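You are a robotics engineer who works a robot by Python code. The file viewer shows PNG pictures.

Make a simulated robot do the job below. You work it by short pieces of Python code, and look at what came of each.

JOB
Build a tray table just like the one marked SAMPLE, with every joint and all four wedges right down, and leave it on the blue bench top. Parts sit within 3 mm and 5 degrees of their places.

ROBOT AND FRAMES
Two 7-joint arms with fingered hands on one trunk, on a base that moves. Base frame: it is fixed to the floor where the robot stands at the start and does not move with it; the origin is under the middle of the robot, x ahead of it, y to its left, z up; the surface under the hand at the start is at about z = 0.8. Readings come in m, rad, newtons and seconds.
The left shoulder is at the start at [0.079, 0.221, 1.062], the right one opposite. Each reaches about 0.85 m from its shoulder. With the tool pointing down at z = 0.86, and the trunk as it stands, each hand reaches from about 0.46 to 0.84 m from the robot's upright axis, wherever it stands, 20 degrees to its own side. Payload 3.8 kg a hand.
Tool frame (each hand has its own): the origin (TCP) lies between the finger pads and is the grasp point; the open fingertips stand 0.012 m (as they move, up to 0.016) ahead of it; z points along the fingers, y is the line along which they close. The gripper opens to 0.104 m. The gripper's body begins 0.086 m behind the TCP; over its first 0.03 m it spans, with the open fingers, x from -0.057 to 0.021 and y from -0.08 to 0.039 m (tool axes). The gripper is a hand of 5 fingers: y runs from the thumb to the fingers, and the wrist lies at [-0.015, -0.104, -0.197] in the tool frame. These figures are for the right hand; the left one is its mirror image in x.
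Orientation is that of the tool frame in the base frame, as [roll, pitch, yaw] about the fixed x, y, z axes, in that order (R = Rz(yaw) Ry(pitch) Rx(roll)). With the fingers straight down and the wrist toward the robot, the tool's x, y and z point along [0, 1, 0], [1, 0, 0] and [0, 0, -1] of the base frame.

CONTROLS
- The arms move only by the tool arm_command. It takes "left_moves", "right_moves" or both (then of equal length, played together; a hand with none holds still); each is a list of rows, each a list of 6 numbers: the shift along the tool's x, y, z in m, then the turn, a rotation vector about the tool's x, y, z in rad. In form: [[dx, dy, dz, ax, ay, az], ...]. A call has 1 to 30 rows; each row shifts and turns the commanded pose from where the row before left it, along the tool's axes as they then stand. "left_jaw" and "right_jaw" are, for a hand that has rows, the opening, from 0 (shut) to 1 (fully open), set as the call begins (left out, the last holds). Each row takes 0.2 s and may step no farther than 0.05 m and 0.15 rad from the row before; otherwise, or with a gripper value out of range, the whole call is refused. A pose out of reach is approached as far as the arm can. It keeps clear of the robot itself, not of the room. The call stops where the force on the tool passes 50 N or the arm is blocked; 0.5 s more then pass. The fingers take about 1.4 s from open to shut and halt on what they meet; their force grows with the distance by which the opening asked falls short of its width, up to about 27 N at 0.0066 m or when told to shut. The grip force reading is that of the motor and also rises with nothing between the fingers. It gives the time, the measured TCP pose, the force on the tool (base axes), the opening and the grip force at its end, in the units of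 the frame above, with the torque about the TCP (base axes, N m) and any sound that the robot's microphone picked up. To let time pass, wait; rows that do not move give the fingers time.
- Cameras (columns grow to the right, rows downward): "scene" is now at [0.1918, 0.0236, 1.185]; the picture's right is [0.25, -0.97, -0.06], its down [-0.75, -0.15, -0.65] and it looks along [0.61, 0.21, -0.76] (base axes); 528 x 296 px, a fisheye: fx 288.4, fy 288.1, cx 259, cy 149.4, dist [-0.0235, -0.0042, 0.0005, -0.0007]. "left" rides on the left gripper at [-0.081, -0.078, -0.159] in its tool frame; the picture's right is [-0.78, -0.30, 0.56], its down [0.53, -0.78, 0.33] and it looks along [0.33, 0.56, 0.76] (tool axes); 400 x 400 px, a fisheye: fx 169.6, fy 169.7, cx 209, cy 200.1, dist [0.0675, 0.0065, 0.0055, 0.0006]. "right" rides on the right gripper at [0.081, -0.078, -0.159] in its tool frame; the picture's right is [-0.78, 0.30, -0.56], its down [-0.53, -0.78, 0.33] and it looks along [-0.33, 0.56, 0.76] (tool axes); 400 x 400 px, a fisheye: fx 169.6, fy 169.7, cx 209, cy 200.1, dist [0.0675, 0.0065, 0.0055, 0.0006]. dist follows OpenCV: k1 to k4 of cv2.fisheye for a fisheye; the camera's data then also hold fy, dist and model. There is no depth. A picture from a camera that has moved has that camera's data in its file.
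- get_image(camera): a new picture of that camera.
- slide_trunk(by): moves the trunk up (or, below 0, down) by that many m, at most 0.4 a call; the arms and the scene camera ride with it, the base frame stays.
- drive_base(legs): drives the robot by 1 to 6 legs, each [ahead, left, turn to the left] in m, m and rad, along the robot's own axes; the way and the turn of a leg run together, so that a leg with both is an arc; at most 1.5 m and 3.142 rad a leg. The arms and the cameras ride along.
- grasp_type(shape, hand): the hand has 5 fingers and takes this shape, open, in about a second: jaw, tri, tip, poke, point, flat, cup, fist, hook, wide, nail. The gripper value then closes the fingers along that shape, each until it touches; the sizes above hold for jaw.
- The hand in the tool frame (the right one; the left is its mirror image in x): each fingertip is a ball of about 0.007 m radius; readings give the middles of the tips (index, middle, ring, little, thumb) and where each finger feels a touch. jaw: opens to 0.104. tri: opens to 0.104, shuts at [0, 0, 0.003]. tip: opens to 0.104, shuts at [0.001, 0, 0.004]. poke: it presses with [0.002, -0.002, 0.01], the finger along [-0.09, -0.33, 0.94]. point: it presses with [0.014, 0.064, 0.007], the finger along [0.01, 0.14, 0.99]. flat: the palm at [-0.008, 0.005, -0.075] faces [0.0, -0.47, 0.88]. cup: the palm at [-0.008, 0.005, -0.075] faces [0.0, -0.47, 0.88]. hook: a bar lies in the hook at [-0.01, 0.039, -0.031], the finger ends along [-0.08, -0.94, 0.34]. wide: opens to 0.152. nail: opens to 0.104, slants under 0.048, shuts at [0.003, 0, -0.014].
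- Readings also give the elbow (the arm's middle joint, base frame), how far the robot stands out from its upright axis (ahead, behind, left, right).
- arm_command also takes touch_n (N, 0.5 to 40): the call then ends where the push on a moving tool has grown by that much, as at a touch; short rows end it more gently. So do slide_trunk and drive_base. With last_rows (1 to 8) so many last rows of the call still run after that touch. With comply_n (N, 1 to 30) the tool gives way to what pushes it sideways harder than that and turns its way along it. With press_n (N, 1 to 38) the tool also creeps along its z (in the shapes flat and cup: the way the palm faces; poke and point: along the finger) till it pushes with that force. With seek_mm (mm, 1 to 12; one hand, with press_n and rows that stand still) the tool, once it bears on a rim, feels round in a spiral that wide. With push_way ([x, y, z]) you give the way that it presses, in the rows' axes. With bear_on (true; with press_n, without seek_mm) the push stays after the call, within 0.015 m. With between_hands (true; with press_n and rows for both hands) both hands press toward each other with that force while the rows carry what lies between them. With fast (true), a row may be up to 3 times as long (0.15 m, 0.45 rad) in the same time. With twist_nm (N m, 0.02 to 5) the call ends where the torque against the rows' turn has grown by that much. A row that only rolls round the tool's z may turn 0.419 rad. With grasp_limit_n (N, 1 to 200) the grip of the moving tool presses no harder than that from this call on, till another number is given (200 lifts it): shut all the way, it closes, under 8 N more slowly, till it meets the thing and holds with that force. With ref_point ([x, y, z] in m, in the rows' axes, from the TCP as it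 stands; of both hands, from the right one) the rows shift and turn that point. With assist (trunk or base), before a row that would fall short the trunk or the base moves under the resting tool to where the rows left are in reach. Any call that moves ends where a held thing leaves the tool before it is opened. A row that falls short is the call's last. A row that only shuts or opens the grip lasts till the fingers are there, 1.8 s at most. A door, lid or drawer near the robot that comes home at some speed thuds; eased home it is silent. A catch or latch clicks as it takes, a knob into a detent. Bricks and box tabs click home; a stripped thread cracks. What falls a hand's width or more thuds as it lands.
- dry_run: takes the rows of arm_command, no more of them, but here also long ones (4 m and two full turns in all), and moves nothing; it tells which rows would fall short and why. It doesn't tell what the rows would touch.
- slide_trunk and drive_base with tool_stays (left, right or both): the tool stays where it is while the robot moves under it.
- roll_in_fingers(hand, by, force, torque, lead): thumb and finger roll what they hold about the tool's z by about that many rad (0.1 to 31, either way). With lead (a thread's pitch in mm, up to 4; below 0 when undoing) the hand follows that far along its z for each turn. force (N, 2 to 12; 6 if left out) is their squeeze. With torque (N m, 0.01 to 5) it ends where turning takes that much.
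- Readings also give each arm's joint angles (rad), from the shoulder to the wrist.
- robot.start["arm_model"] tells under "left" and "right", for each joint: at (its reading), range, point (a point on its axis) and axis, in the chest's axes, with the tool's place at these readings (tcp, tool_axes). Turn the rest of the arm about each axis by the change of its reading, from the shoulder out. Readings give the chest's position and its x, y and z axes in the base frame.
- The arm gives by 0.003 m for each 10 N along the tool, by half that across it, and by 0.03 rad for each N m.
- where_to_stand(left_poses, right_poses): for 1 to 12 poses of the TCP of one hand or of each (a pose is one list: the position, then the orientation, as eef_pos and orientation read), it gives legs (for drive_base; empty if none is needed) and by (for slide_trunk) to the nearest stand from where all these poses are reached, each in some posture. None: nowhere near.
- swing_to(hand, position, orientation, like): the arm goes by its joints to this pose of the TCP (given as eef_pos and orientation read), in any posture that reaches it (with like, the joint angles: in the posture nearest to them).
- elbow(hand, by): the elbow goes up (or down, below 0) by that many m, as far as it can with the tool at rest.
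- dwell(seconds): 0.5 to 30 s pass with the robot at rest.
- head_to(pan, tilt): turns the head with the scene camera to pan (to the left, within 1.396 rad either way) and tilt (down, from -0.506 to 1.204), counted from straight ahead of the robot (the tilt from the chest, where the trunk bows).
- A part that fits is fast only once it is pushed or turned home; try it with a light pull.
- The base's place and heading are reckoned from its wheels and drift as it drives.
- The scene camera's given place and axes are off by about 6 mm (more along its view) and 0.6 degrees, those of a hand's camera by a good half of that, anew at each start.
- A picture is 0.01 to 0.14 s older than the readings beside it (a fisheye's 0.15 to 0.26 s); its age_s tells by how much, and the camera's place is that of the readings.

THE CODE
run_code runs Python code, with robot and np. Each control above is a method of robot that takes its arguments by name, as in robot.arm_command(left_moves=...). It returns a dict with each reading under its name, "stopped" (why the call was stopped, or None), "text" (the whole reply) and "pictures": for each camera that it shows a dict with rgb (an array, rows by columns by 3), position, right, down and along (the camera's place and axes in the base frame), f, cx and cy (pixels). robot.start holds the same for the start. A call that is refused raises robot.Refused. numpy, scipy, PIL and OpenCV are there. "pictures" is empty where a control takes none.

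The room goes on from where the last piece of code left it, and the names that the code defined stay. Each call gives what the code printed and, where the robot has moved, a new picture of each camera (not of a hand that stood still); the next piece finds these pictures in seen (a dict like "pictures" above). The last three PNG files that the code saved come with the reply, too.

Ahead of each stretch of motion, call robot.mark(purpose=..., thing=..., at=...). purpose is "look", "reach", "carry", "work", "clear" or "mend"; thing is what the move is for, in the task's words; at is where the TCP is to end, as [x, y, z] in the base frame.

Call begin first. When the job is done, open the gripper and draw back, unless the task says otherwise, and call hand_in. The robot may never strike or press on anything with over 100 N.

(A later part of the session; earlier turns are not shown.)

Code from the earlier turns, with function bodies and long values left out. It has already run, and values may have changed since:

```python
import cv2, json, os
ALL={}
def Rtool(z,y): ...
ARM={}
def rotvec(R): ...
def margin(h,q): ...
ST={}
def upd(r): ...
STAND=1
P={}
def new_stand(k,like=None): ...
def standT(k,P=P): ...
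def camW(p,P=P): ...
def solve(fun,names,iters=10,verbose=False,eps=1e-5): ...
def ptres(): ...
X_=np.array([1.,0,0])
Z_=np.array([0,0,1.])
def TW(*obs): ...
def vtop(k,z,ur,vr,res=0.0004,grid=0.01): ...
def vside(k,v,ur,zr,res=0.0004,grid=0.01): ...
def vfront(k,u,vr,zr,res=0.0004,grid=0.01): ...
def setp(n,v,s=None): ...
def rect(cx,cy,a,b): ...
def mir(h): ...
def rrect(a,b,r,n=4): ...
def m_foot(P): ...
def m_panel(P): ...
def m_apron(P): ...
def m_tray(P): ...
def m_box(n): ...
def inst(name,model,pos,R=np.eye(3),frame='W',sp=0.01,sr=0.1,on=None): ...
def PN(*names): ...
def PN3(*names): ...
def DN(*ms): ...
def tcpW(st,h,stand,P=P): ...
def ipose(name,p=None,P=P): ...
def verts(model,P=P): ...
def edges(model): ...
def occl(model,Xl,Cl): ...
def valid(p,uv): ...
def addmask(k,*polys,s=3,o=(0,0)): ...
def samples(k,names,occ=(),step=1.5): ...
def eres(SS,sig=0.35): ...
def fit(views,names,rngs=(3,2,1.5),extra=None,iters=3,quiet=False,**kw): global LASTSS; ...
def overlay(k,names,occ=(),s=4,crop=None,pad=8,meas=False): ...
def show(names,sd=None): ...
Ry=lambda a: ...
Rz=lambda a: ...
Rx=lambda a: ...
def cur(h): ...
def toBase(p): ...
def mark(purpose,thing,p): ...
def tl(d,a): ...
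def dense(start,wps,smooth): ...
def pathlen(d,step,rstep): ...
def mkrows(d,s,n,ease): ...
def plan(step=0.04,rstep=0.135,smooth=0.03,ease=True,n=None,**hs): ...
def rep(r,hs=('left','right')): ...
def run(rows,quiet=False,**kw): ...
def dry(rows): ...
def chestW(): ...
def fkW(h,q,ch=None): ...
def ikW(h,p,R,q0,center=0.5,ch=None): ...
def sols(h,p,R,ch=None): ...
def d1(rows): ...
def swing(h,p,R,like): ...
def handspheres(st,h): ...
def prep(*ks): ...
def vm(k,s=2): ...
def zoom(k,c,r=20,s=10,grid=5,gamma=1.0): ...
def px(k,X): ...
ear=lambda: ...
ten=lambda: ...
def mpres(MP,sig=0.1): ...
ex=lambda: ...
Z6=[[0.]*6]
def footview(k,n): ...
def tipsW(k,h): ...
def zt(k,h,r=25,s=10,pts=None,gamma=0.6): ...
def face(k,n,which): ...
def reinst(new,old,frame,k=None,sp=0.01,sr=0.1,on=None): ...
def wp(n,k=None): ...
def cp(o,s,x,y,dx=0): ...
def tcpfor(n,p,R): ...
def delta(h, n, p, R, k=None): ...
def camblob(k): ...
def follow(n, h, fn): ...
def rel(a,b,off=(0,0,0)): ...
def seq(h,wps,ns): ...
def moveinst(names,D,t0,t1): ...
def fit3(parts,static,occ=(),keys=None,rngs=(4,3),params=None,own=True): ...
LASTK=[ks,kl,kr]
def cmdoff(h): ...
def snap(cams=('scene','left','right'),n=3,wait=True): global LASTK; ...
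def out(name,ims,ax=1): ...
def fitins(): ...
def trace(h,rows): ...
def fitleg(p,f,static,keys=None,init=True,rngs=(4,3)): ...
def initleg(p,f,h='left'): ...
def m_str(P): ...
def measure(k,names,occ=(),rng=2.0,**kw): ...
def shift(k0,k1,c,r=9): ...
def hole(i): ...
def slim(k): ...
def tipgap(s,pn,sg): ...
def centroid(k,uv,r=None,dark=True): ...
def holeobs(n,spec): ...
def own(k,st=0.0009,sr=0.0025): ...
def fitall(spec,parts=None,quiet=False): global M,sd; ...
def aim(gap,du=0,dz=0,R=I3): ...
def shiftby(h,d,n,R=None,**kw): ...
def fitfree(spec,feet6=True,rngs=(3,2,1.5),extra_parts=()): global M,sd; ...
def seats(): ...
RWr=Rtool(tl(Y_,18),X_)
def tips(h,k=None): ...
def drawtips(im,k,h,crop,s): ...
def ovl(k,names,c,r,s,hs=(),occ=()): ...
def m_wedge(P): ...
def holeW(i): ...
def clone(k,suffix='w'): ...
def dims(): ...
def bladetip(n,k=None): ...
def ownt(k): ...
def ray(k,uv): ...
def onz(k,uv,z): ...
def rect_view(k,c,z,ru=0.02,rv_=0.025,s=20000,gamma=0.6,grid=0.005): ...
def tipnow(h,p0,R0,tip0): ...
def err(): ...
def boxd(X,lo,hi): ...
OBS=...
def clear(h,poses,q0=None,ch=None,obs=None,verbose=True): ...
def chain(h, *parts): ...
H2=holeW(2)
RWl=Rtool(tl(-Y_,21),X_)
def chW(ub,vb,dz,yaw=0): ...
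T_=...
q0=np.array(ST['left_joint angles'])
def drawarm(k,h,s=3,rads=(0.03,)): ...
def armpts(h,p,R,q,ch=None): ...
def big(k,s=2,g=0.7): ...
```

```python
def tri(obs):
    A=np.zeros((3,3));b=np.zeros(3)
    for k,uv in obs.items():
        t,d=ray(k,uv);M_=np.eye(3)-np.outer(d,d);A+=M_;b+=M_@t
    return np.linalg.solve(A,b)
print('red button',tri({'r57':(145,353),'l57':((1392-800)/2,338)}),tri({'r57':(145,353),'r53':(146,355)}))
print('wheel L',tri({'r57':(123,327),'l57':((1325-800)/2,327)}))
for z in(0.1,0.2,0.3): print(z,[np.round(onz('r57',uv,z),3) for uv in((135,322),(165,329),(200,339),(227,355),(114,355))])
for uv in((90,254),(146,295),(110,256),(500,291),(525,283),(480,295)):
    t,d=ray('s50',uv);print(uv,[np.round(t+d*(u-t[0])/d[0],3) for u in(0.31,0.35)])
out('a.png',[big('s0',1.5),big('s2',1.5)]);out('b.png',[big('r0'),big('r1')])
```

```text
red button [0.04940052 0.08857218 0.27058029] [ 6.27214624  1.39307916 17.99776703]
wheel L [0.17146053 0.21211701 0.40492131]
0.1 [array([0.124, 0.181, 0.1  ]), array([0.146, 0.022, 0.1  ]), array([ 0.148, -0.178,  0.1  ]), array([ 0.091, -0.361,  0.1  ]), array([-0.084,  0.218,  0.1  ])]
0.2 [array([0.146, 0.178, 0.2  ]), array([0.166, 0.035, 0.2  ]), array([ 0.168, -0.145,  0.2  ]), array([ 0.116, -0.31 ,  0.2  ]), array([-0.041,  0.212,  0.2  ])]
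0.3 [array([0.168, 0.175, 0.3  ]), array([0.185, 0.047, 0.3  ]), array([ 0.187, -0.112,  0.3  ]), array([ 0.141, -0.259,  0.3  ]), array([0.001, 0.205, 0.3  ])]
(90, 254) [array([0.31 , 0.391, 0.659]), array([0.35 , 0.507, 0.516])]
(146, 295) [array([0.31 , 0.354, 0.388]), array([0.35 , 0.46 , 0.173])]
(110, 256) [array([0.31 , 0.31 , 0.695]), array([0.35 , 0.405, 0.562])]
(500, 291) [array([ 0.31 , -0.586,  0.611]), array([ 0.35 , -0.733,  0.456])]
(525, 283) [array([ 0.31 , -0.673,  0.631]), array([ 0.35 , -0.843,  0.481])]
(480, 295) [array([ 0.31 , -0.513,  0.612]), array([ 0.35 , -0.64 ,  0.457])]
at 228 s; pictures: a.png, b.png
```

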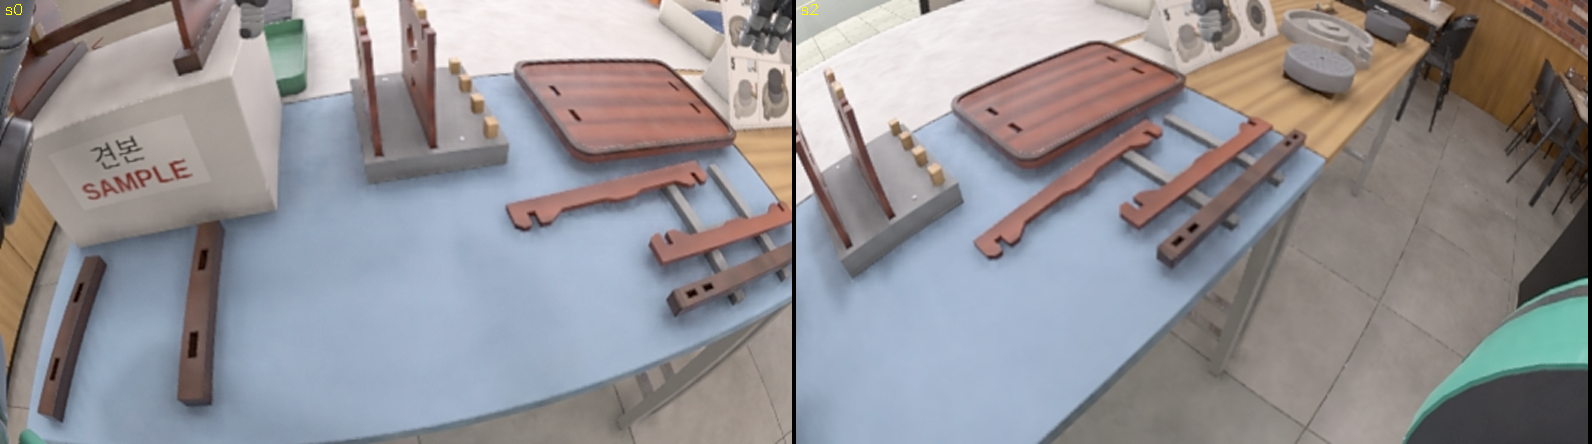

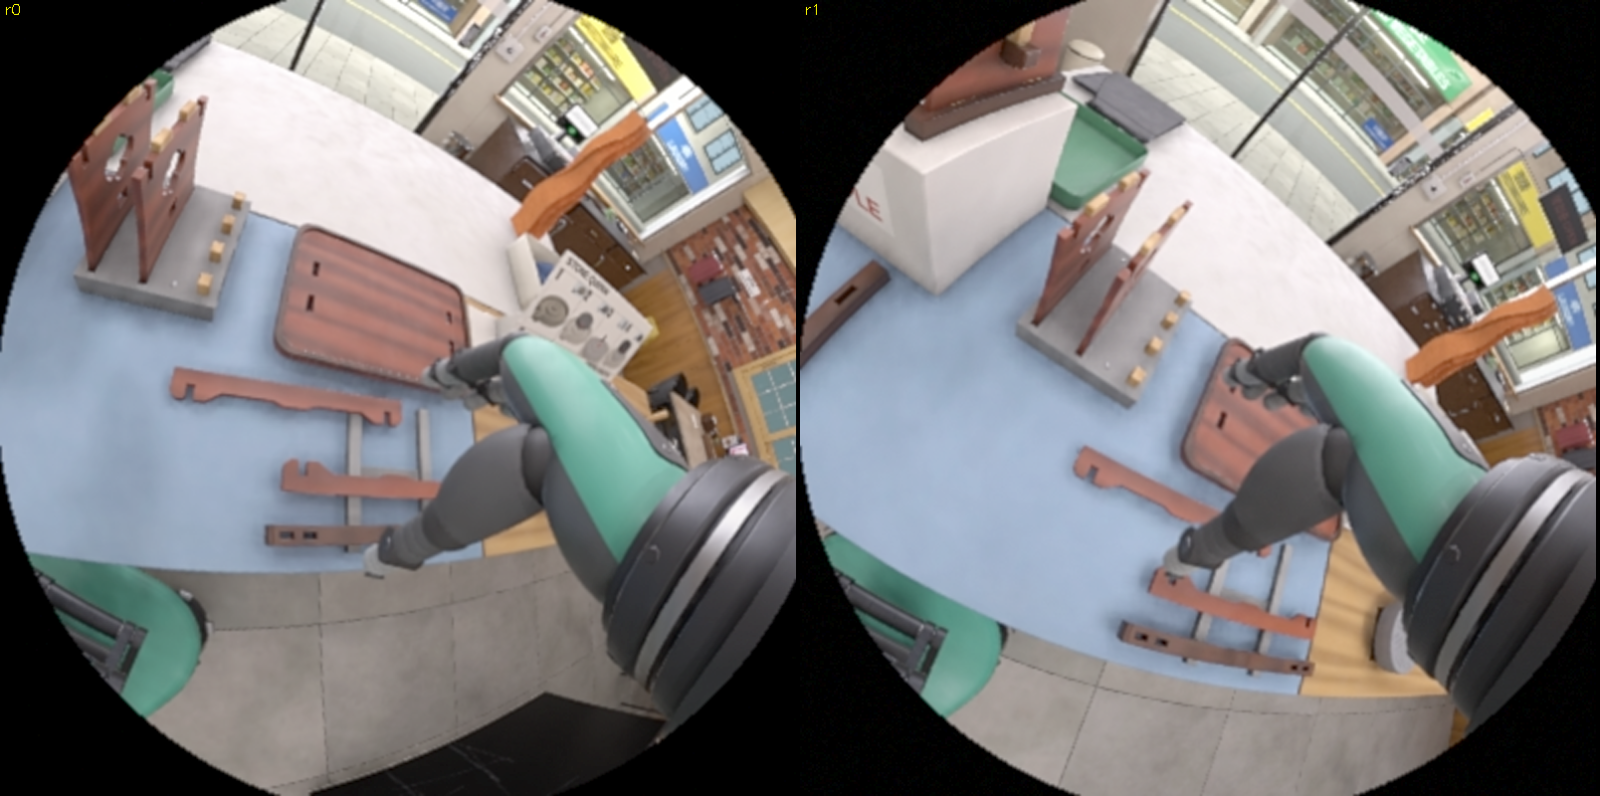

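```python
print('black thing',onz('s2',((1520-796)/1.5,305/1.5),0),onz('r0',(272.5,346),0),onz('r0',(272.5,346),0.75))
RD=Rtool(-Z_,X_)
p,R=cur('right');pl,Rl=cur('left')
wr=[(p+[0,-0.018,0.03],R),(np.array([0.42,0.07,1.02]),RWr),(np.array([0.425,-0.09,1.07]),RWr),(np.array([0.425,-0.345,1.02]),RD)]
wl=[(np.array([0.42,0.275,1.05]),RWl),(np.array([0.45,0.2,1.08]),RWl),(np.array([0.47,0.05,1.08]),RWl)]
rows=plan(right=wr,left=wl,smooth=0.03);print(robot.dry_run(**rows)['text'][:200])
tr,tl2=trace('right',rows['right_moves']),trace('left',rows['left_moves'])
_=clear('right',tr);_=clear('left',tl2)
```

```text
black thing [-0.69555109 -1.80494813  0.        ] [-0.65655847 -1.92983796  0.        ] [-0.05650396 -0.93504963  0.75      ]
every row is in reach
left fingertips at the last pose, as now bent (base frame): [[0.462, 0.253, 1.076], [0.398, 0.255, 1.121], [0.388, 0.27, 1.123], [0.381, 0.281, 1.125], [0.358, 0.209, 1.078]]
rig
[0.416 0.135 0.915] clr 0.035 palm-pL e 0.0000 marg 0.51 [ 2.01  0.11 -1.64  1.84  1.03 -1.31  1.99] elb [ 0.33 -0.28  1.12]
[0.417 0.115 0.947] clr 0.062 palm-pL e 0.0000 marg 0.58 [ 2.07  0.18 -1.59  1.88  1.11 -1.34  1.93] elb [ 0.32 -0.29  1.14]
[0.418 0.095 0.979] clr 0.094 palm-pL e 0.0000 marg 0.62 [ 2.15  0.24 -1.56  1.9   1.21 -1.35  1.87] elb [ 0.31 -0.31  1.16]
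[0.42  0.073 1.01 ] clr 0.112 knuck-pR e 0.0000 marg 0.60 [ 2.21  0.3  -1.53  1.91  1.3  -1.37  1.8 ] elb [ 0.3  -0.33  1.17]
[0.421 0.041 1.029] clr 0.098 knuck-pR e 0.0000 marg 0.55 [ 2.23  0.41 -1.5   1.96  1.35 -1.38  1.74] elb [ 0.29 -0.36  1.18]
[0.422 0.005 1.04 ] clr 0.085 knuck-pR e 0.0000 marg 0.49 [ 2.23  0.53 -1.47  2.02  1.39 -1.39  1.67] elb [ 0.28 -0.39  1.17]
[ 0.423 -0.031  1.052] clr 0.085 knuck-pR e 0.0000 marg 0.44 [ 2.23  0.64 -1.44  2.07  1.42 -1.4   1.6 ] elb [ 0.27 -0.43  1.17]
[ 0.424 -0.068  1.063] clr 0.097 knuck-pR e 0.0000 marg 0.41 [ 2.23  0.76 -1.4   2.11  1.47 -1.41  1.52] elb [ 0.25 -0.45  1.16]
[ 0.425 -0.105  1.066] clr 0.111 knuck-pR e 0.0000 marg 0.38 [ 2.22  0.87 -1.38  2.14  1.5  -1.43  1.43] elb [ 0.23 -0.48  1.15]
[ 0.425 -0.142  1.06 ] clr 0.125 knuck-pR e 0.0000 marg 0.34 [ 2.2   0.97 -1.37  2.17  1.51 -1.45  1.33] elb [ 0.21 -0.5   1.14]
[ 0.425 -0.18   1.052] clr 0.142 knuck-pR e 0.0000 marg 0.31 [ 2.18  1.07 -1.36  2.2   1.51 -1.47  1.24] elb [ 0.19 -0.52  1.13]
[ 0.425 -0.217  1.045] clr 0.162 palm-pR e 0.0000 marg 0.30 [ 2.16  1.16 -1.34  2.22  1.5  -1.49  1.13] elb [ 0.17 -0.53  1.12]
[ 0.425 -0.254  1.038] clr 0.182 palm-pR e 0.0000 marg 0.29 [ 2.12  1.26 -1.32  2.23  1.49 -1.5   1.02] elb [ 0.15 -0.54  1.11]
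[ 0.425 -0.291  1.031] clr 0.200 cam-pR e 0.0000 marg 0.29 [ 2.06  1.34 -1.28  2.23  1.48 -1.51  0.91] elb [ 0.13 -0.55  1.09]
[ 0.425 -0.328  1.023] clr 0.206 cam-pR e 0.0000 marg 0.29 [ 1.99  1.43 -1.22  2.22  1.46 -1.51  0.8 ] elb [ 0.11 -0.56  1.09]
[ 0.425 -0.345  1.02 ] clr 0.210 cam-pR e 0.0000 marg 0.30 [ 1.93  1.46 -1.17  2.21  1.45 -1.5   0.75] elb [ 0.1  -0.56  1.08]
[0.413 0.27  0.972] clr 0.116 knuck-sbox e 0.0000 marg 0.35 [ 1.56  1.82 -1.09  2.16  1.86 -0.98  0.5 ] elb [-0.    0.46  1.09]
[0.415 0.272 0.993] clr 0.121 knuck-sbox e 0.0000 marg 0.37 [ 1.57  1.78 -1.03  2.14  1.86 -1.06  0.52] elb [0.01 0.46 1.09]
[0.417 0.273 1.014] clr 0.121 knuck-samp e 0.0000 marg 0.41 [ 1.57  1.75 -0.95  2.11  1.86 -1.13  0.54] elb [0.02 0.46 1.09]
[0.419 0.272 1.035] clr 0.119 knuck-samp e 0.0000 marg 0.44 [ 1.56  1.7  -0.86  2.07  1.85 -1.21  0.57] elb [0.03 0.46 1.09]
[0.425 0.262 1.052] clr 0.113 knuck-samp e 0.0000 marg 0.46 [ 1.54  1.62 -0.78  2.05  1.81 -1.29  0.62] elb [0.05 0.46 1.08]
[0.432 0.244 1.062] clr 0.106 knuck-samp e 0.0000 marg 0.47 [ 1.54  1.53 -0.74  2.04  1.75 -1.35  0.69] elb [0.07 0.46 1.08]
[0.44  0.226 1.07 ] clr 0.098 knuck-samp e 0.0000 marg 0.48 [ 1.61  1.45 -0.76  2.03  1.7  -1.4   0.75] elb [0.1  0.46 1.07]
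[0.446 0.207 1.076] clr 0.092 knuck-samp e 0.0000 marg 0.48 [ 1.71  1.38 -0.85  2.03  1.67 -1.42  0.81] elb [0.12 0.45 1.07]
[0.451 0.186 1.079] clr 0.087 knuck-samp e 0.0000 marg 0.48 [ 1.81  1.33 -0.95  2.03  1.65 -1.42  0.86] elb [0.13 0.45 1.08]
[0.455 0.165 1.08 ] clr 0.083 knuck-samp e 0.0000 marg 0.48 [ 1.89  1.28 -1.04  2.04  1.63 -1.41  0.92] elb [0.14 0.44 1.09]
[0.457 0.144 1.08 ] clr 0.081 knuck-samp e 0.0000 marg 0.47 [ 1.95  1.23 -1.11  2.04  1.61 -1.4   0.98] elb [0.16 0.44 1.09]
[0.46  0.123 1.08 ] clr 0.078 knuck-samp e 0.0000 marg 0.47 [ 2.    1.18 -1.16  2.05  1.59 -1.39  1.04] elb [0.17 0.43 1.1 ]
[0.463 0.102 1.08 ] clr 0.075 knuck-samp e 0.0000 marg 0.47 [ 2.04  1.12 -1.21  2.04  1.57 -1.39  1.09] elb [0.18 0.42 1.11]
[0.466 0.081 1.08 ] clr 0.072 knuck-samp e 0.0000 marg 0.48 [ 2.07  1.07 -1.25  2.03  1.55 -1.38  1.14] elb [0.2  0.41 1.11]
[0.469 0.06  1.08 ] clr 0.069 knuck-samp e 0.0000 marg 0.49 [ 2.1   1.01 -1.28  2.02  1.53 -1.38  1.19] elb [0.21 0.4  1.12]
[0.47 0.05 1.08] clr 0.068 knuck-samp e 0.0000 marg 0.50 [ 2.11  0.98 -1.29  2.01  1.52 -1.37  1.22] elb [0.21 0.4  1.13]
at 230 s; pictures: scene
```

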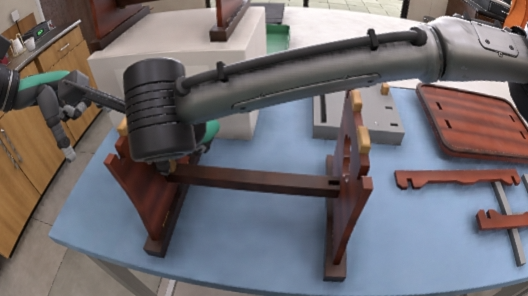

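```python
mark('clear','second wedge',wr[-1][0])
r=run({'right_moves':Z6},right_jaw=0.32,quiet=True)
r=run(rows,left_jaw=0.33)
(ks,kl,kr),OW=snap()
inst('Wb','wedge',[0.4143,0.1466,0.8808]);
out('a.png',[ovl(ks,['Wb'],px(ks,H2)+[0,-5],26,12),ovl(kr,['Wa'],px(kr,holeW(0)),26,12,[],['pR4','str2']),zoom(kr,px(kr,holeW(0)),26,12,grid=100,gamma=0.6)])
```

```text
t 236.8 stopped: None
  right [ 425.7 -343.8 1019.4] z [-0.002 -0.003 -1.   ] y [ 1.     0.    -0.002] F [-1.3  1.1  0.6] T [-0.06 -0.01 -0.04] open 0.0328 grip 0.0 q [ 2.24  1.47 -1.49  2.21  1.47 -1.48  0.75]
  left [ 470.5   47.9 1081.5] z [ 0.    -0.363 -0.932] y [ 1.    -0.001  0.001] F [0.5 0.8 0.1] T [-0.02  0.01  0.01] open 0.0336 grip 0.1 q [ 1.82  0.89 -0.96  2.01  1.4  -1.54  1.2 ]
  > left joints allow a turn about the tool's z of: [2.793, -2.443]
  > right joints allow a turn about the tool's z of: [2.443, -2.967]
at 237 s; pictures: scene, right, left, a.png
```

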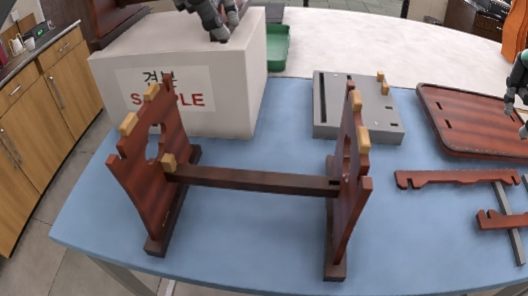

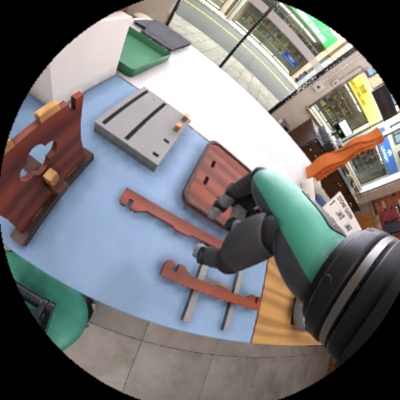

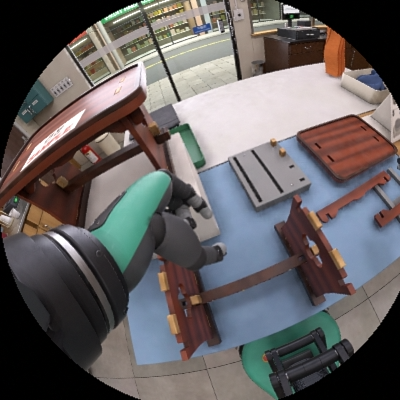

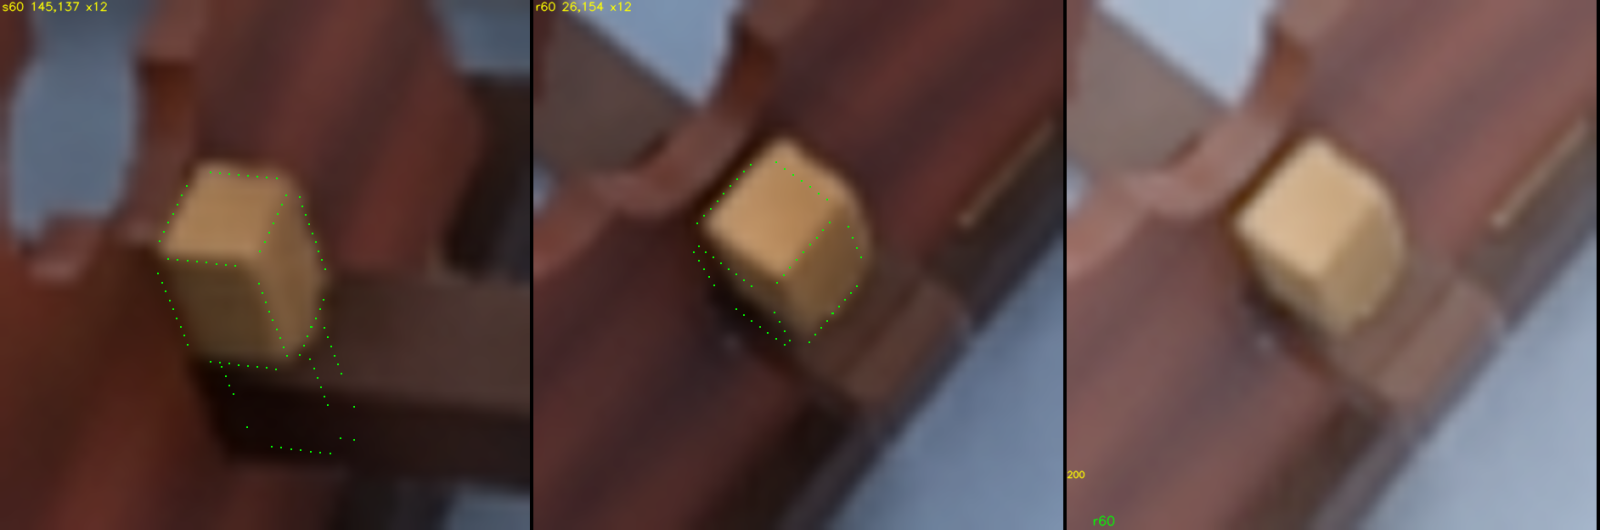

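```python
fitfree({},feet6=False,extra_parts=['Wb','w2','w3']);seats()
def armnow(h,d=(0,0,0),obs=None):
    p,R=cur(h);q=np.array(ST[h+'_joint angles']);o=[]
    for nm,X,r_ in armpts(h,p,R,q):
        for k,(lo,hi) in (obs or OBS).items(): o.append((round(float(boxd(X+d,lo,hi)-r_),3),nm,k))
    return sorted(o)[:2]
print(fkW('left',np.array(ST['left_joint angles']))[2][3])
for t in np.linspace(0,1,5): print(armnow('left',np.array([0.075,-0.205,0])*t),armnow('right',np.array([0.075,-0.205,0])*t))
ch=chW(0.035,-0.255,0)
p=cur('left')[0]+[0.075,-0.205,0]
for center in(0.0,0.1,0.5):
    q=np.array(ST['left_joint angles'])
    for t in np.linspace(0,1,8): q,e=ikW('left',p*(1-t)+T_['w2']*t,RWl,q,center=center,ch=ch)
    o=sorted((round(float(boxd(X,lo,hi)-r_),3),nm,k) for nm,X,r_ in armpts('left',T_['w2'],RWl,q,ch) for k,(lo,hi) in OBS.items())[:3]
    print(center,np.round(q,2),np.round(fkW('left',q,ch)[2][3],3),o)
```

```text
n 3609 mad px 0.087
str2 [414.8  25.2 870.2] rot mrad [ 8.5 12.4 10.1]
pR4 [ 414.  -107.3  990.9] rot mrad [ 0.5 -0.5 -0.2]
fA3 [ 413.5 -107.9  799.7] rot mrad [ 0.   0.  -0.6]
pL2 [414.8 159.5 990. ] rot mrad [ 0.  -0.6  6.1]
fB1 [414.5 158.8 799.7] rot mrad [0.  0.  6.6]
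pL2 off nominal along stretcher mm 0.58; pR4 off nominal along stretcher mm 1.28; feet spacing 266.72
[0.24080775 0.38111939 1.08104234]
[(0.069, 'knuck', 'samp'), (0.097, 'palm', 'samp')] [(0.208, 'cam', 'pR'), (0.237, 'palm', 'pR')]
[(0.051, 'knuck', 'samp'), (0.079, 'palm', 'samp')] [(0.243, 'cam', 'pR'), (0.272, 'knuck', 'bench')]
[(0.053, 'knuck', 'samp'), (0.076, 'palm', 'samp')] [(0.272, 'knuck', 'bench'), (0.274, 'upper', 'bench')]
[(0.044, 'upper', 'pL'), (0.051, 'upper', 'pL')] [(0.266, 'upper', 'bench'), (0.266, 'upper', 'bench')]
[(0.029, 'upper', 'pL'), (0.03, 'upper', 'pL')] [(0.257, 'upper', 'bench'), (0.257, 'upper', 'bench')]
0.0 [ 1.55  0.46 -1.26  1.33  0.99 -1.02  1.01] [0.383 0.069 0.999] [(0.028, 'fore', 'pR'), (0.03, 'fore', 'pR'), (0.035, 'upper', 'pL')]
0.1 [ 1.64  0.48 -1.4   1.33  1.08 -0.95  1.06] [0.385 0.074 1.021] [(0.032, 'upper', 'pL'), (0.033, 'fore', 'pR'), (0.034, 'fore', 'pR')]
0.5 [ 1.64  0.48 -1.41  1.33  1.08 -0.95  1.06] [0.385 0.074 1.021] [(0.032, 'upper', 'pL'), (0.033, 'fore', 'pR'), (0.034, 'fore', 'pR')]
at 237 s; pictures: none, as the robot has not moved
```

```python
def nullscan(h,p,R,q,ch,obs=None,rng=(-0.6,0.6),n=7):
    o=[]
    def null(q):
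        J=np.zeros((6,7));p0_,R0_,_=fkW(h,q,ch)
        for j in range(7):
            d=np.zeros(7);d[j]=1e-5;p1,R1,_=fkW(h,q+d,ch);J[:,j]=np.r_[p1-p0_,rotvec(R1@R0_.T)]/1e-5
        return np.linalg.svd(J)[2][-1]
    for a in np.linspace(*rng,n):
        x=q.copy()
        for i in range(6):
            v=null(x);v*=np.sign(v[2]);x,e=ikW(h,p,R,x+v*a/6,center=0,ch=ch)
        c=sorted((round(float(boxd(X,lo,hi)-r_),3),nm,k) for nm,X,r_ in armpts(h,p,R,x,ch) if nm in('upper','elb','fore','wrist') for k,(lo,hi) in (obs or OBS).items())[0]
        o.append((round(fkW(h,x,ch)[2][3][2],2),c[0],c[1][0]+c[2],round(margin(h,x).min(),2)))
    return o
for ub,vb,dz in((0.035,-0.255,0),(0.035,-0.255,0.12),(0.045,-0.27,0.15),(0.05,-0.27,0.2)):
    ch=chW(ub,vb,dz);print(ub,vb,dz)
    for n in('w2','w3','oL','iR'):
        if n=='iR': ch=chW(-0.05,vb,dz)
        q=np.array(ST['left_joint angles'])
        for t in np.linspace(0,1,8): q,e=ikW('left',p*(1-t)+T_[n]*t,RWl,q,center=0.5,ch=ch)
        print('  ',n,'%.3f'%e,[tuple(map(str,x)) for x in nullscan('left',T_[n],RWl,q,ch,n=5)])
```

```text
0.035 -0.255 0
   w2 0.000 [('1.02', '0.032', 'upL', '0.88'), ('1.02', '0.032', 'upL', '0.88'), ('1.02', '0.032', 'upL', '0.88'), ('1.02', '0.032', 'upL', '0.88'), ('1.01', '0.031', 'fpR', '0.87')]
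   w3 0.000 [('1.02', '0.04', 'fpR', '0.68'), ('1.02', '0.041', 'fpR', '0.68'), ('1.03', '0.042', 'fpR', '0.68'), ('1.03', '0.042', 'fpR', '0.68'), ('1.03', '0.043', 'fpR', '0.69')]
   oL 0.000 [('1.07', '0.074', 'wpL', '0.38'), ('1.08', '0.074', 'wpL', '0.38'), ('1.08', '0.074', 'wpL', '0.38'), ('1.08', '0.074', 'wpL', '0.38'), ('1.09', '0.074', 'wpL', '0.38')]
   iR 0.000 [('1.05', '0.073', 'wpR', '0.11'), ('1.05', '0.073', 'wpR', '0.1'), ('1.05', '0.073', 'wpR', '0.1'), ('1.05', '0.073', 'wpR', '0.1'), ('1.05', '0.073', 'wpR', '0.1')]
0.035 -0.255 0.12
   w2 0.000 [('1.09', '0.041', 'fpR', '0.82'), ('1.08', '0.038', 'fpR', '0.82'), ('1.08', '0.036', 'fpR', '0.81'), ('1.07', '0.034', 'fpR', '0.81'), ('1.06', '0.031', 'fpR', '0.8')]
   w3 0.000 [('1.09', '0.045', 'fpR', '0.59'), ('1.09', '0.045', 'fpR', '0.58'), ('1.09', '0.047', 'fpR', '0.59'), ('1.09', '0.048', 'fpR', '0.59'), ('1.09', '0.05', 'fpR', '0.59')]
   oL 0.000 [('1.22', '0.074', 'wpL', '0.44'), ('1.22', '0.074', 'wpL', '0.44'), ('1.22', '0.074', 'wpL', '0.44'), ('1.23', '0.074', 'wpL', '0.44'), ('1.23', '0.074', 'wpL', '0.44')]
   iR 0.000 [('1.14', '0.073', 'wpR', '0.18'), ('1.14', '0.073', 'wpR', '0.18'), ('1.14', '0.073', 'wpR', '0.18'), ('1.13', '0.073', 'wpR', '0.18'), ('1.13', '0.073', 'wpR', '0.18')]
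0.045 -0.27 0.15
   w2 0.000 [('1.1', '0.041', 'fpR', '0.85'), ('1.09', '0.04', 'fpR', '0.85'), ('1.09', '0.038', 'fpR', '0.85'), ('1.09', '0.038', 'fpR', '0.85'), ('1.08', '0.034', 'fpR', '0.84')]
   w3 0.000 [('1.1', '0.049', 'fpR', '0.63'), ('1.1', '0.05', 'fpR', '0.63'), ('1.1', '0.052', 'fpR', '0.63'), ('1.11', '0.054', 'fpR', '0.64'), ('1.11', '0.056', 'fpR', '0.64')]
   oL 0.000 [('1.23', '0.074', 'wpL', '0.51'), ('1.24', '0.074', 'wpL', '0.51'), ('1.24', '0.074', 'wpL', '0.51'), ('1.25', '0.074', 'wpL', '0.51'), ('1.25', '0.074', 'wpL', '0.51')]
   iR 0.000 [('1.16', '0.073', 'wpR', '0.23'), ('1.16', '0.073', 'wpR', '0.23'), ('1.16', '0.073', 'wpR', '0.23'), ('1.16', '0.073', 'wpR', '0.23'), ('1.16', '0.073', 'wpR', '0.23')]
0.05 -0.27 0.2
   w2 0.000 [('1.11', '0.041', 'fpR', '0.8'), ('1.12', '0.044', 'fpR', '0.81'), ('1.12', '0.041', 'fpR', '0.8'), ('1.11', '0.04', 'fpR', '0.79'), ('1.1', '0.035', 'fpR', '0.78')]
   w3 0.000 [('1.13', '0.057', 'fpR', '0.55'), ('1.13', '0.058', 'fpR', '0.55'), ('1.13', '0.059', 'fpR', '0.55'), ('1.14', '0.06', 'fpR', '0.56'), ('1.13', '0.059', 'fpR', '0.55')]
   oL 0.000 [('1.28', '0.074', 'wpL', '0.55'), ('1.27', '0.074', 'wpL', '0.57'), ('1.27', '0.074', 'wpL', '0.58'), ('1.27', '0.074', 'wpL', '0.57'), ('1.27', '0.074', 'wpL', '0.56')]
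   iR 0.000 [('1.18', '0.073', 'wpR', '0.32'), ('1.18', '0.073', 'wpR', '0.32'), ('1.18', '0.073', 'wpR', '0.32'), ('1.18', '0.073', 'wpR', '0.32'), ('1.18', '0.073', 'wpR', '0.32')]
at 237 s; pictures: none, as the robot has not moved
```

```python
mark('reach','third wedge',T_['w2'])
r=upd(robot.slide_trunk(by=0.14));rep(r);print(chestW())
for t in np.linspace(0,1,5): print(armnow('left',np.array([0.085,-0.22,0])*t))
```

```text
t 239.6 stopped: None
  left [ 472.    49.1 1218.6] z [-0.003 -0.358 -0.934] y [ 1.    -0.002 -0.002] F [-0.6 -0.2  0.2] T [0. 0. 0.] open 0.0336 grip 0.1 q [ 1.4   0.68 -0.71  1.86  1.16 -1.68  1.04]
  right [ 426.6 -344.  1158.1] z [-0.005 -0.002 -1.   ] y [ 1.     0.    -0.005] F [ 1.1 -0.  -0.5] T [-0.02  0.01  0.03] open 0.0328 grip 0.1 q [ 1.41  1.3  -0.87  2.07  1.31 -1.54  0.7 ]
(array([-0.04612994, -0.05267455,  1.2182    ]), array([[ 9.97137032e-01, -1.69932273e-03,  7.55966340e-02],
       [ 1.69702270e-03,  9.99998556e-01,  9.46615637e-05],
       [-7.55966856e-02,  3.38986530e-05,  9.97138476e-01]]))
[(0.09, 'knuck', 'samp'), (0.108, 'knuck', 'samp')]
[(0.075, 'knuck', 'samp'), (0.089, 'knuck', 'samp')]
[(0.08, 'knuck', 'samp'), (0.089, 'knuck', 'samp')]
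[(0.113, 'knuck', 'samp'), (0.118, 'knuck', 'samp')]
[(0.13, 'upper', 'pL'), (0.142, 'elb', 'pL')]
at 240 s; pictures: scene, right, left
```

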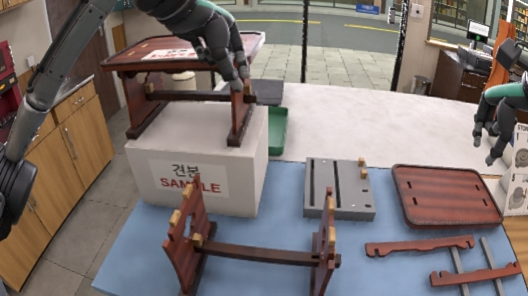

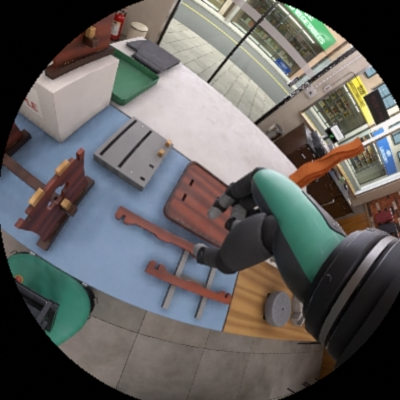

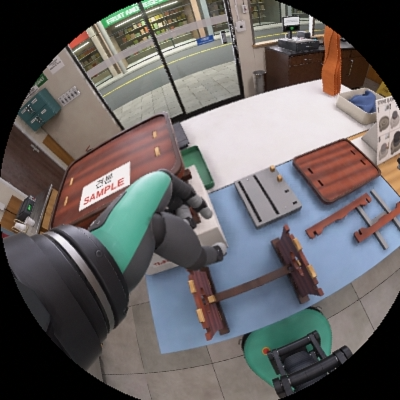

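```python
def baseW():
    x,y,h=ST['robot x, y, heading'];Rs,ts=standT(STAND);return Rs@np.array([x,y,0])+ts
def chAt(ub,vb):
    c,Rc=chestW();b=baseW();return c+np.array([ub-b[0],vb-b[1],0]),Rc
print(baseW(),ST['trunk travel left (down, up)'])
p=cur('left')[0]
for ub,vb in((0.06,-0.27),(0.075,-0.27),(0.09,-0.27),(0.075,-0.32),(0.09,-0.32)):
    print(ub,vb)
    for n in('w2','w3','oL','iR'):
        ch=chAt(ub,vb) if n!='iR' else chAt(-0.01,vb)
        q=np.array(ST['left_joint angles'])
        for t in np.linspace(0,1,8): q,e=ikW('left',(p+[0.12,-0.22,0])*(1-t)+T_[n]*t,RWl,q,center=0.5,ch=ch)
        c=sorted((round(float(boxd(X,lo,hi)-r_),3),nm,k) for nm,X,r_ in armpts('left',T_[n],RWl,q,ch) if nm in('upper','elb','fore','wrist') for k,(lo,hi) in OBS.items())[0]
        print('  ',n,'%.3f'%e,np.round(q,2),np.round(margin('left',q).min(),2),c,np.round(fkW('left',q,ch)[2][3],2))
```

```text
[-0.04104223 -0.0540144   0.        ] [-0.291, 0.165]
0.06 -0.27
   w2 0.000 [ 1.22  0.34 -1.39  1.01  0.99 -0.68  0.91] 0.74 (0.036, 'fore', 'pR') [0.36 0.02 1.1 ]
   w3 0.003 [ 1.31 -0.07 -1.27  0.19  1.41 -0.59  0.25] 0.16 (0.049, 'elb', 'pR') [ 0.37 -0.1   1.13]
   oL 0.000 [ 1.29  1.92 -1.73  1.94  2.16 -0.46 -0.36] 0.57 (0.074, 'wrist', 'pL') [0.02 0.24 1.24]
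   iR 0.000 [ 0.99  1.35 -1.37  2.26  0.68 -0.73  1.34] 0.25 (0.073, 'wrist', 'pR') [0.1  0.23 1.16]
0.075 -0.27
   w2 0.000 [ 1.21  0.4  -1.4   1.11  0.93 -0.7   0.99] 0.8 (0.038, 'fore', 'pR') [0.37 0.04 1.1 ]
   w3 0.000 [ 1.27  0.12 -1.35  0.57  1.23 -0.62  0.56] 0.52 (0.049, 'fore', 'pR') [ 0.38 -0.04  1.11]
   oL 0.000 [ 1.31  1.97 -1.77  1.97  2.16 -0.47 -0.38] 0.54 (0.074, 'wrist', 'pL') [0.02 0.23 1.24]
   iR 0.000 [ 0.99  1.35 -1.37  2.26  0.68 -0.73  1.34] 0.25 (0.073, 'wrist', 'pR') [0.1  0.23 1.16]
0.09 -0.27
   w2 0.000 [ 1.19  0.44 -1.41  1.21  0.88 -0.72  1.06] 0.84 (0.041, 'fore', 'pR') [0.37 0.05 1.1 ]
   w3 0.000 [ 1.25  0.22 -1.38  0.76  1.13 -0.64  0.72] 0.62 (0.054, 'fore', 'pR') [ 0.4  -0.01  1.11]
   oL 0.000 [ 1.34  2.02 -1.8   2.    2.17 -0.47 -0.41] 0.51 (0.074, 'wrist', 'pL') [0.03 0.23 1.24]
   iR 0.000 [ 0.99  1.35 -1.37  2.26  0.68 -0.73  1.34] 0.25 (0.073, 'wrist', 'pR') [0.1  0.23 1.16]
0.075 -0.32
   w2 0.000 [ 1.18  0.51 -1.36  1.16  1.   -0.68  0.88] 0.91 (0.034, 'fore', 'pR') [0.35 0.02 1.1 ]
   w3 0.000 [ 1.25  0.25 -1.32  0.66  1.27 -0.63  0.5 ] 0.63 (0.044, 'fore', 'pR') [ 0.38 -0.05  1.11]
   oL 0.000 [ 1.47  1.96 -1.87  1.8   2.26 -0.61 -0.54] 0.6 (0.074, 'wrist', 'pL') [0.02 0.18 1.22]
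   iR 0.000 [ 0.95  1.48 -1.33  2.22  0.83 -0.6   1.17] 0.29 (0.073, 'wrist', 'pR') [0.07 0.19 1.19]
0.09 -0.32
   w2 0.000 [ 1.17  0.56 -1.37  1.26  0.95 -0.69  0.95] 0.96 (0.036, 'fore', 'pR') [0.36 0.03 1.1 ]
   w3 0.000 [ 1.23  0.34 -1.34  0.83  1.18 -0.64  0.63] 0.74 (0.048, 'fore', 'pR') [ 0.39 -0.03  1.11]
   oL 0.000 [ 1.49  2.01 -1.89  1.83  2.25 -0.62 -0.56] 0.56 (0.074, 'wrist', 'pL') [0.03 0.18 1.22]
   iR 0.000 [ 0.95  1.48 -1.33  2.22  0.83 -0.6   1.17] 0.29 (0.073, 'wrist', 'pR') [0.07 0.19 1.19]
at 240 s; pictures: none, as the robot has not moved
```

```python
b=baseW();x,y,h=ST['robot x, y, heading'];print(h,np.radians(23.5),standT(STAND))
d=np.array([0.082,-0.275])-b[:2]
r=upd(robot.drive_base(legs=[[float(d[0]),float(d[1]),0.0]]));rep(r)
new_stand(2,like=1);STAND=2
r=upd(robot.head_to(pan=0.2,tilt=0.85))
(ks,kl,kr),OW=snap();print(baseW())
out('a.png',[overlay(ks,['pR4','fA3','rack0','tray0','a1_0','a2_0','pL2','sbox0','w2','w3'],s=3)])
```

```text
0.409 0.41015237421866746 (array([[ 0.91706007,  0.39874907,  0.        ],
       [-0.39874907,  0.91706007,  0.        ],
       [ 0.        ,  0.        ,  1.        ]]), array([0., 0., 0.]))
t 241.6 stopped: None
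  left [ 592.9 -171.3 1220. ] z [-0.002 -0.357 -0.934] y [ 1.     0.    -0.002] F [-0.2  0.1 -0.3] T [-0.05 -0.01  0.01] open 0.0336 grip 0.0 q [ 1.41  0.68 -0.71  1.86  1.16 -1.68  1.04]
  right [ 548.5 -565.  1160.3] z [-0.002 -0.004 -1.   ] y [ 1.     0.004 -0.002] F [0.1 1.2 0.2] T [-0.04 -0.02 -0.02] open 0.0328 grip 0.0 q [ 1.41  1.3  -0.87  2.07  1.31 -1.54  0.7 ]
[ 0.08586673 -0.27625156  0.        ]
at 243 s; pictures: scene, right, left, a.png
```

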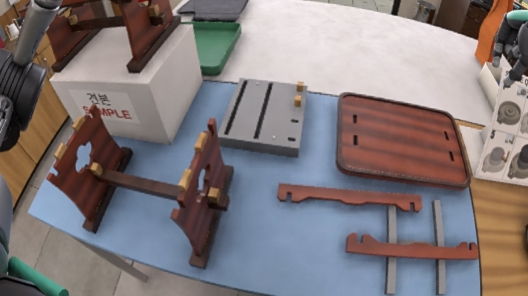

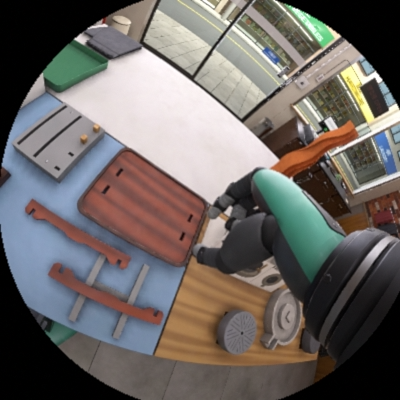

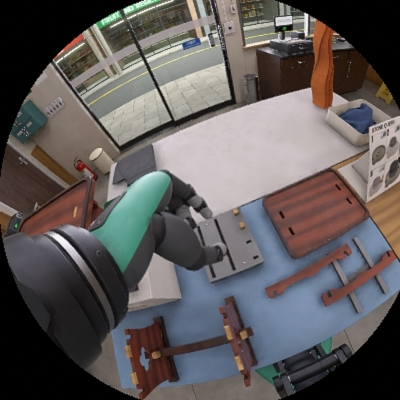

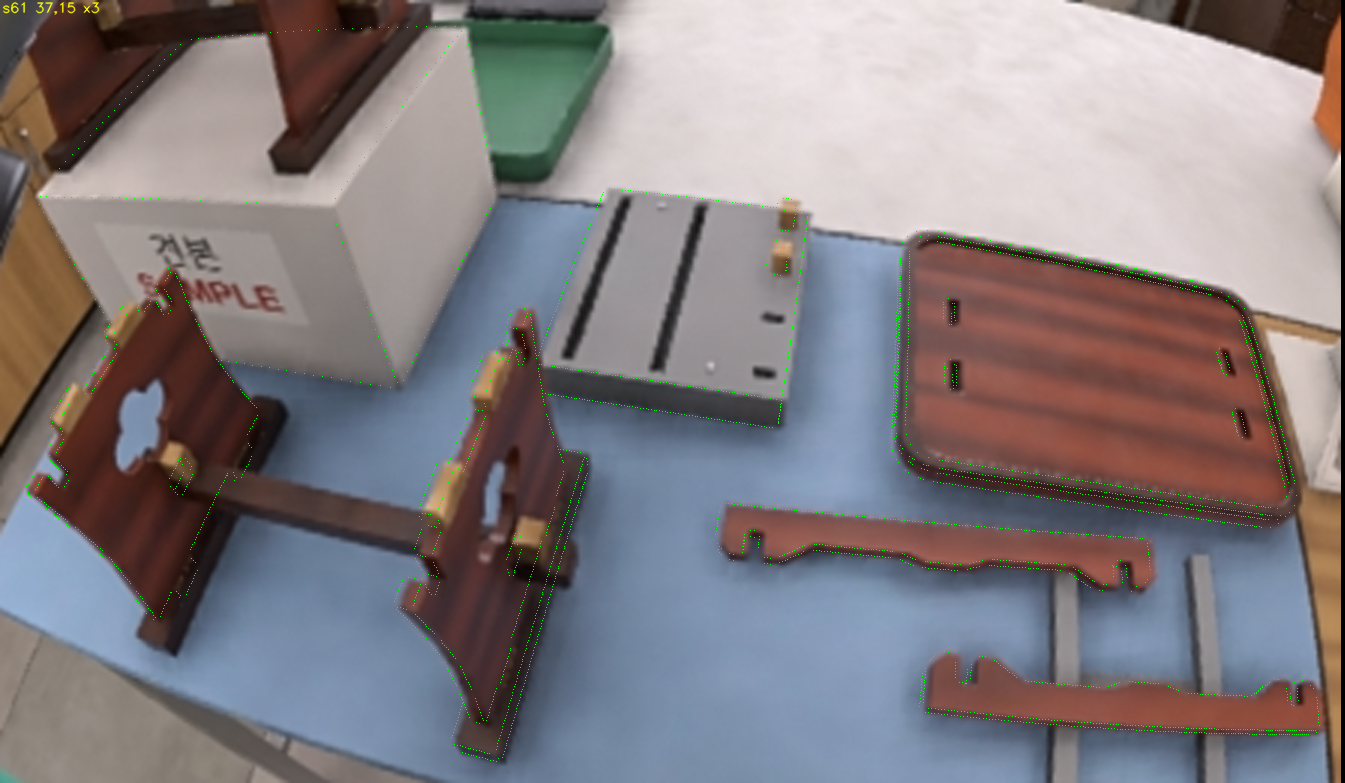

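```python
STATN=['rack0','tray0','a1_0','a2_0','sbox0','pR4','fA3','pL2','fB1']
def register(k,static=None,occ=('Wa','Wb','str2')):
    static=static or STATN
    VV={kk:(static,list(occ)) for kk in LASTK};nm=['st%d.%s'%(k,a) for a in 'uva']
    fit(VV,nm,rngs=(4,3,2),quiet=True);sd=fit(VV,nm+[n for kk in LASTK for n in PN('o_'+kk)],rngs=(2,1.5))
    print([(n,round(P[n]*1000,2),round(sd[n]*1000,2)) for n in nm])
    for kk in LASTK: print(kk,[round(P[n]*1000,2) for n in PN('o_'+kk)])
register(2)
pw=np.array([0.7302,-0.2369,0.849]);pg=pw-0.003*RWl[:,2]
rows=plan(left=[(pg+[-0.02,0.012,0.13],RWl),(pg+[0,0,0.06],RWl)],smooth=0.03);print(robot.dry_run(**rows)['text'][:100])
_=clear('left',trace('left',rows['left_moves']))
```

```text
n 2831 mad px 0.089
[('st2.u', np.float64(0.66), np.float64(0.71)), ('st2.v', np.float64(3.78), np.float64(0.75)), ('st2.a', np.float64(-0.65), np.float64(1.3))]
s61 [np.float64(-0.41), np.float64(-0.61), np.float64(-1.64), np.float64(1.46), np.float64(-1.73), np.float64(0.56)]
l61 [np.float64(0.37), np.float64(-0.62), np.float64(-1.14), np.float64(1.88), np.float64(3.28), np.float64(-1.6)]
r61 [np.float64(0.06), np.float64(1.35), np.float64(-0.88), np.float64(1.07), np.float64(0.22), np.float64(-0.5)]
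every row is in reach
left fingertips at the last pose, as now bent (base frame): [[0.786, 0.08, 0.9
[ 0.605 -0.174  1.199] clr 0.156 knuck-samp e 0.0000 marg 0.61 [ 1.67  0.84 -1.12  1.86  1.33 -1.4   1.12] elb [0.33 0.15 1.23]
[ 0.622 -0.182  1.166] clr 0.146 fore-samp e 0.0000 marg 0.68 [ 1.72  0.85 -1.28  1.84  1.32 -1.27  1.14] elb [0.33 0.15 1.24]
[ 0.638 -0.19   1.132] clr 0.127 fore-samp e 0.0000 marg 0.71 [ 1.7   0.82 -1.36  1.8   1.28 -1.18  1.15] elb [0.33 0.15 1.23]
[ 0.654 -0.197  1.099] clr 0.111 fore-samp e 0.0000 marg 0.76 [ 1.65  0.79 -1.4   1.76  1.23 -1.11  1.15] elb [0.34 0.14 1.22]
[ 0.67  -0.205  1.065] clr 0.100 fore-samp e 0.0000 marg 0.82 [ 1.59  0.74 -1.42  1.69  1.17 -1.06  1.15] elb [0.35 0.13 1.21]
[ 0.686 -0.212  1.032] clr 0.094 fore-samp e 0.0000 marg 0.90 [ 1.52  0.69 -1.42  1.62  1.11 -1.    1.13] elb [0.36 0.11 1.19]
[ 0.702 -0.22   0.999] clr 0.092 fore-samp e 0.0000 marg 0.99 [ 1.45  0.63 -1.42  1.52  1.06 -0.95  1.11] elb [0.37 0.1  1.17]
[ 0.715 -0.227  0.964] clr 0.091 elb-samp e 0.0000 marg 0.97 [ 1.39  0.57 -1.41  1.43  1.02 -0.9   1.08] elb [0.37 0.08 1.15]
[ 0.726 -0.233  0.928] clr 0.091 elb-samp e 0.0000 marg 0.91 [ 1.32  0.51 -1.4   1.32  0.98 -0.84  1.05] elb [0.37 0.07 1.13]
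[ 0.73  -0.236  0.912] clr 0.082 fore-pR e 0.0000 marg 0.88 [ 1.29  0.47 -1.38  1.27  0.96 -0.82  1.03] elb [0.37 0.06 1.12]
at 243 s; pictures: scene
```

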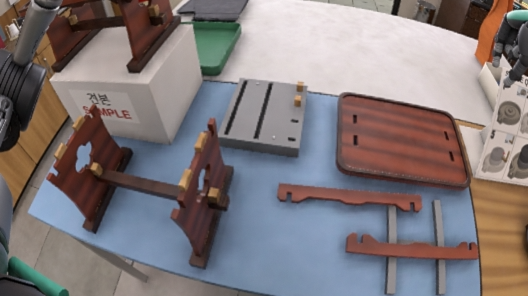

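```python
r=run(rows,grasp_limit_n=9)
(ks,kl,kr),OW=snap()
print(armnow('left'),fkW('left',np.array(ST['left_joint angles']))[2][3],armnow('left',np.array([0,0,-0.06])))
fit({kl:(['rack0','w2','w3','a1_0','tray0'],[])},PN('o_'+kl),rngs=(3,2,1.5));print([round(P[n]*1000,2) for n in PN('o_'+kl)])
out('a.png',[ovl(kl,['w2','w3','rack0'],px(kl,pw),45,8,['left'])])
```

```text
t 245.7 stopped: None
  left [ 729.  -236.2  912.2] z [-0.005 -0.355 -0.935] y [ 1.    -0.003 -0.004] F [-0.7  0.3  0. ] T [-0.03 -0.03 -0.02] open 0.0338 grip 0.0 q [ 1.05  0.39 -0.99  1.27  0.76 -0.98  0.85]
  > left joints allow a turn about the tool's z of: [1.222, -1.396]
[(0.058, 'fore', 'pR'), (0.06, 'fore', 'pR')] [0.35665757 0.03732613 1.07111439] [(0.012, 'fore', 'pR'), (0.018, 'fore', 'pR')]
n 675 mad px 0.101
[np.float64(-1.48), np.float64(2.24), np.float64(1.46), np.float64(0.33), np.float64(1.77), np.float64(-3.52)]
at 246 s; pictures: scene, left, a.png
```

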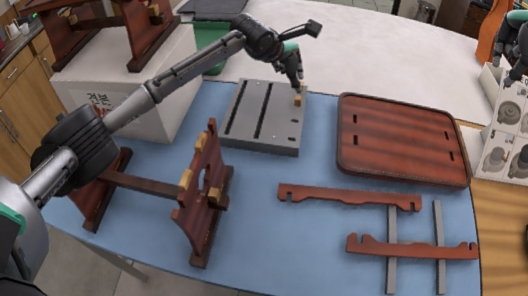

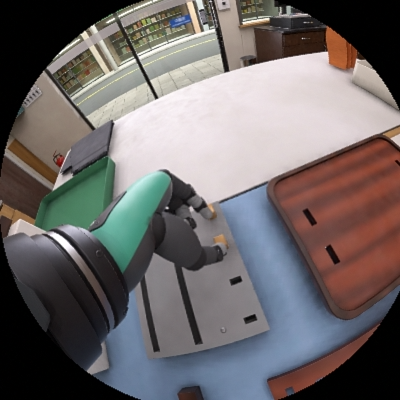

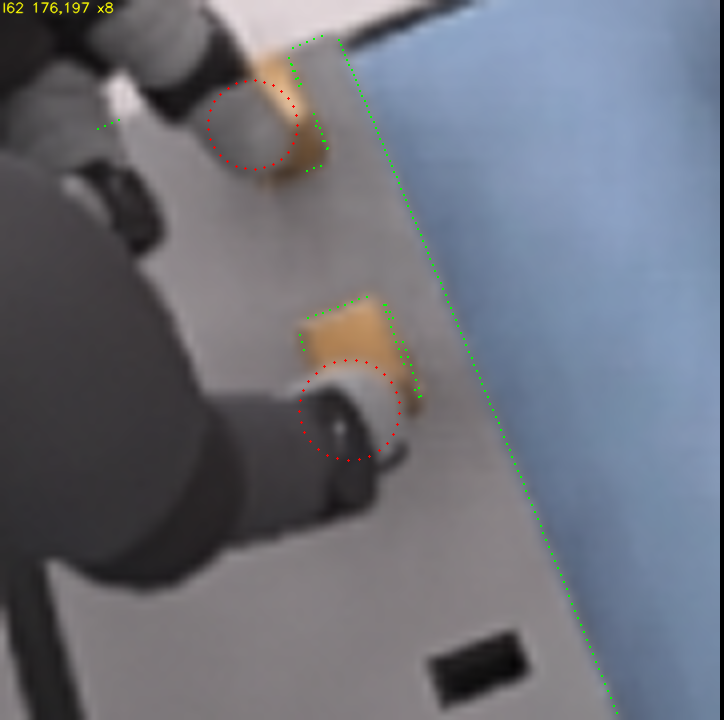

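```python
r=upd(robot.elbow(hand='left',by=0.07));rep(r,['left'])
print(armnow('left'),fkW('left',np.array(ST['left_joint angles']))[2][3],armnow('left',np.array([0,0,-0.06])))
ok=armnow('left',np.array([0,0,-0.06]))[0][0]>0.025
if ok:
    c=cmdoff('left');pg_=pg-c*0.7-np.array([-0.001,0.0015,0.0005]);print(c)
    r=run(plan(left=[(pg_+[0,0,0.03],RWl),(pg_,RWl)],n=5,smooth=0.01))
    (ks,kl,kr),OW=snap();print(armnow('left'))
    fit({kl:(['rack0','w2','w3','a1_0','tray0'],[])},PN('o_'+kl),rngs=(3,2,1.5));print([round(P[n]*1000,2) for n in PN('o_'+kl)])
    print(pw,tips('left')[[0,4]]+ownt(kl),tips('left')[[0,4]].mean(0)+ownt(kl))
    out('a.png',[ovl(kl,['w2','w3','rack0'],px(kl,pw),36,10,['left']),ovl(ks,['w2','w3','rack0'],px(ks,pw),24,15,['left'])])
```

```text
t 247.3 stopped: None
  left [ 728.8 -236.7  912.3] z [-0.002 -0.357 -0.934] y [ 1.    -0.001 -0.002] F [-1.   0.3 -0.5] T [-0.03  0.   -0.04] open 0.0338 grip 0.1 q [ 1.38  0.48 -1.52  1.28  1.02 -0.77  1.09]
[(0.088, 'fore', 'pR'), (0.09, 'elb', 'samp')] [0.37657391 0.0610499  1.14222651] [(0.039, 'fore', 'pR'), (0.04, 'fore', 'pR')]
[6.03979600e-06 1.03876524e-03 5.27382057e-04]
t 249.2 stopped: None
  left [ 731.4 -235.7  851.7] z [ 0.004 -0.361 -0.933] y [ 1.    -0.003  0.005] F [ 0.7 -0.1 -0.4] T [-0.04  0.01 -0.02] open 0.0338 grip 0.0 q [ 1.27  0.43 -1.52  1.16  0.96 -0.65  1.07]
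  > left joints allow a turn about the tool's z of: [0.175, -1.222]
[(0.042, 'fore', 'pR'), (0.044, 'fore', 'pR')]
n 740 mad px 0.117
[np.float64(-2.36), np.float64(1.89), np.float64(1.41), np.float64(2.5), np.float64(-2.46), np.float64(-0.44)]
[ 0.7302 -0.2369  0.849 ] [[ 0.75265264 -0.23550495  0.8492489 ]
 [ 0.70324883 -0.23468582  0.85022483]] [ 0.72795074 -0.23509539  0.84973686]
at 250 s; pictures: scene, left, a.png
```

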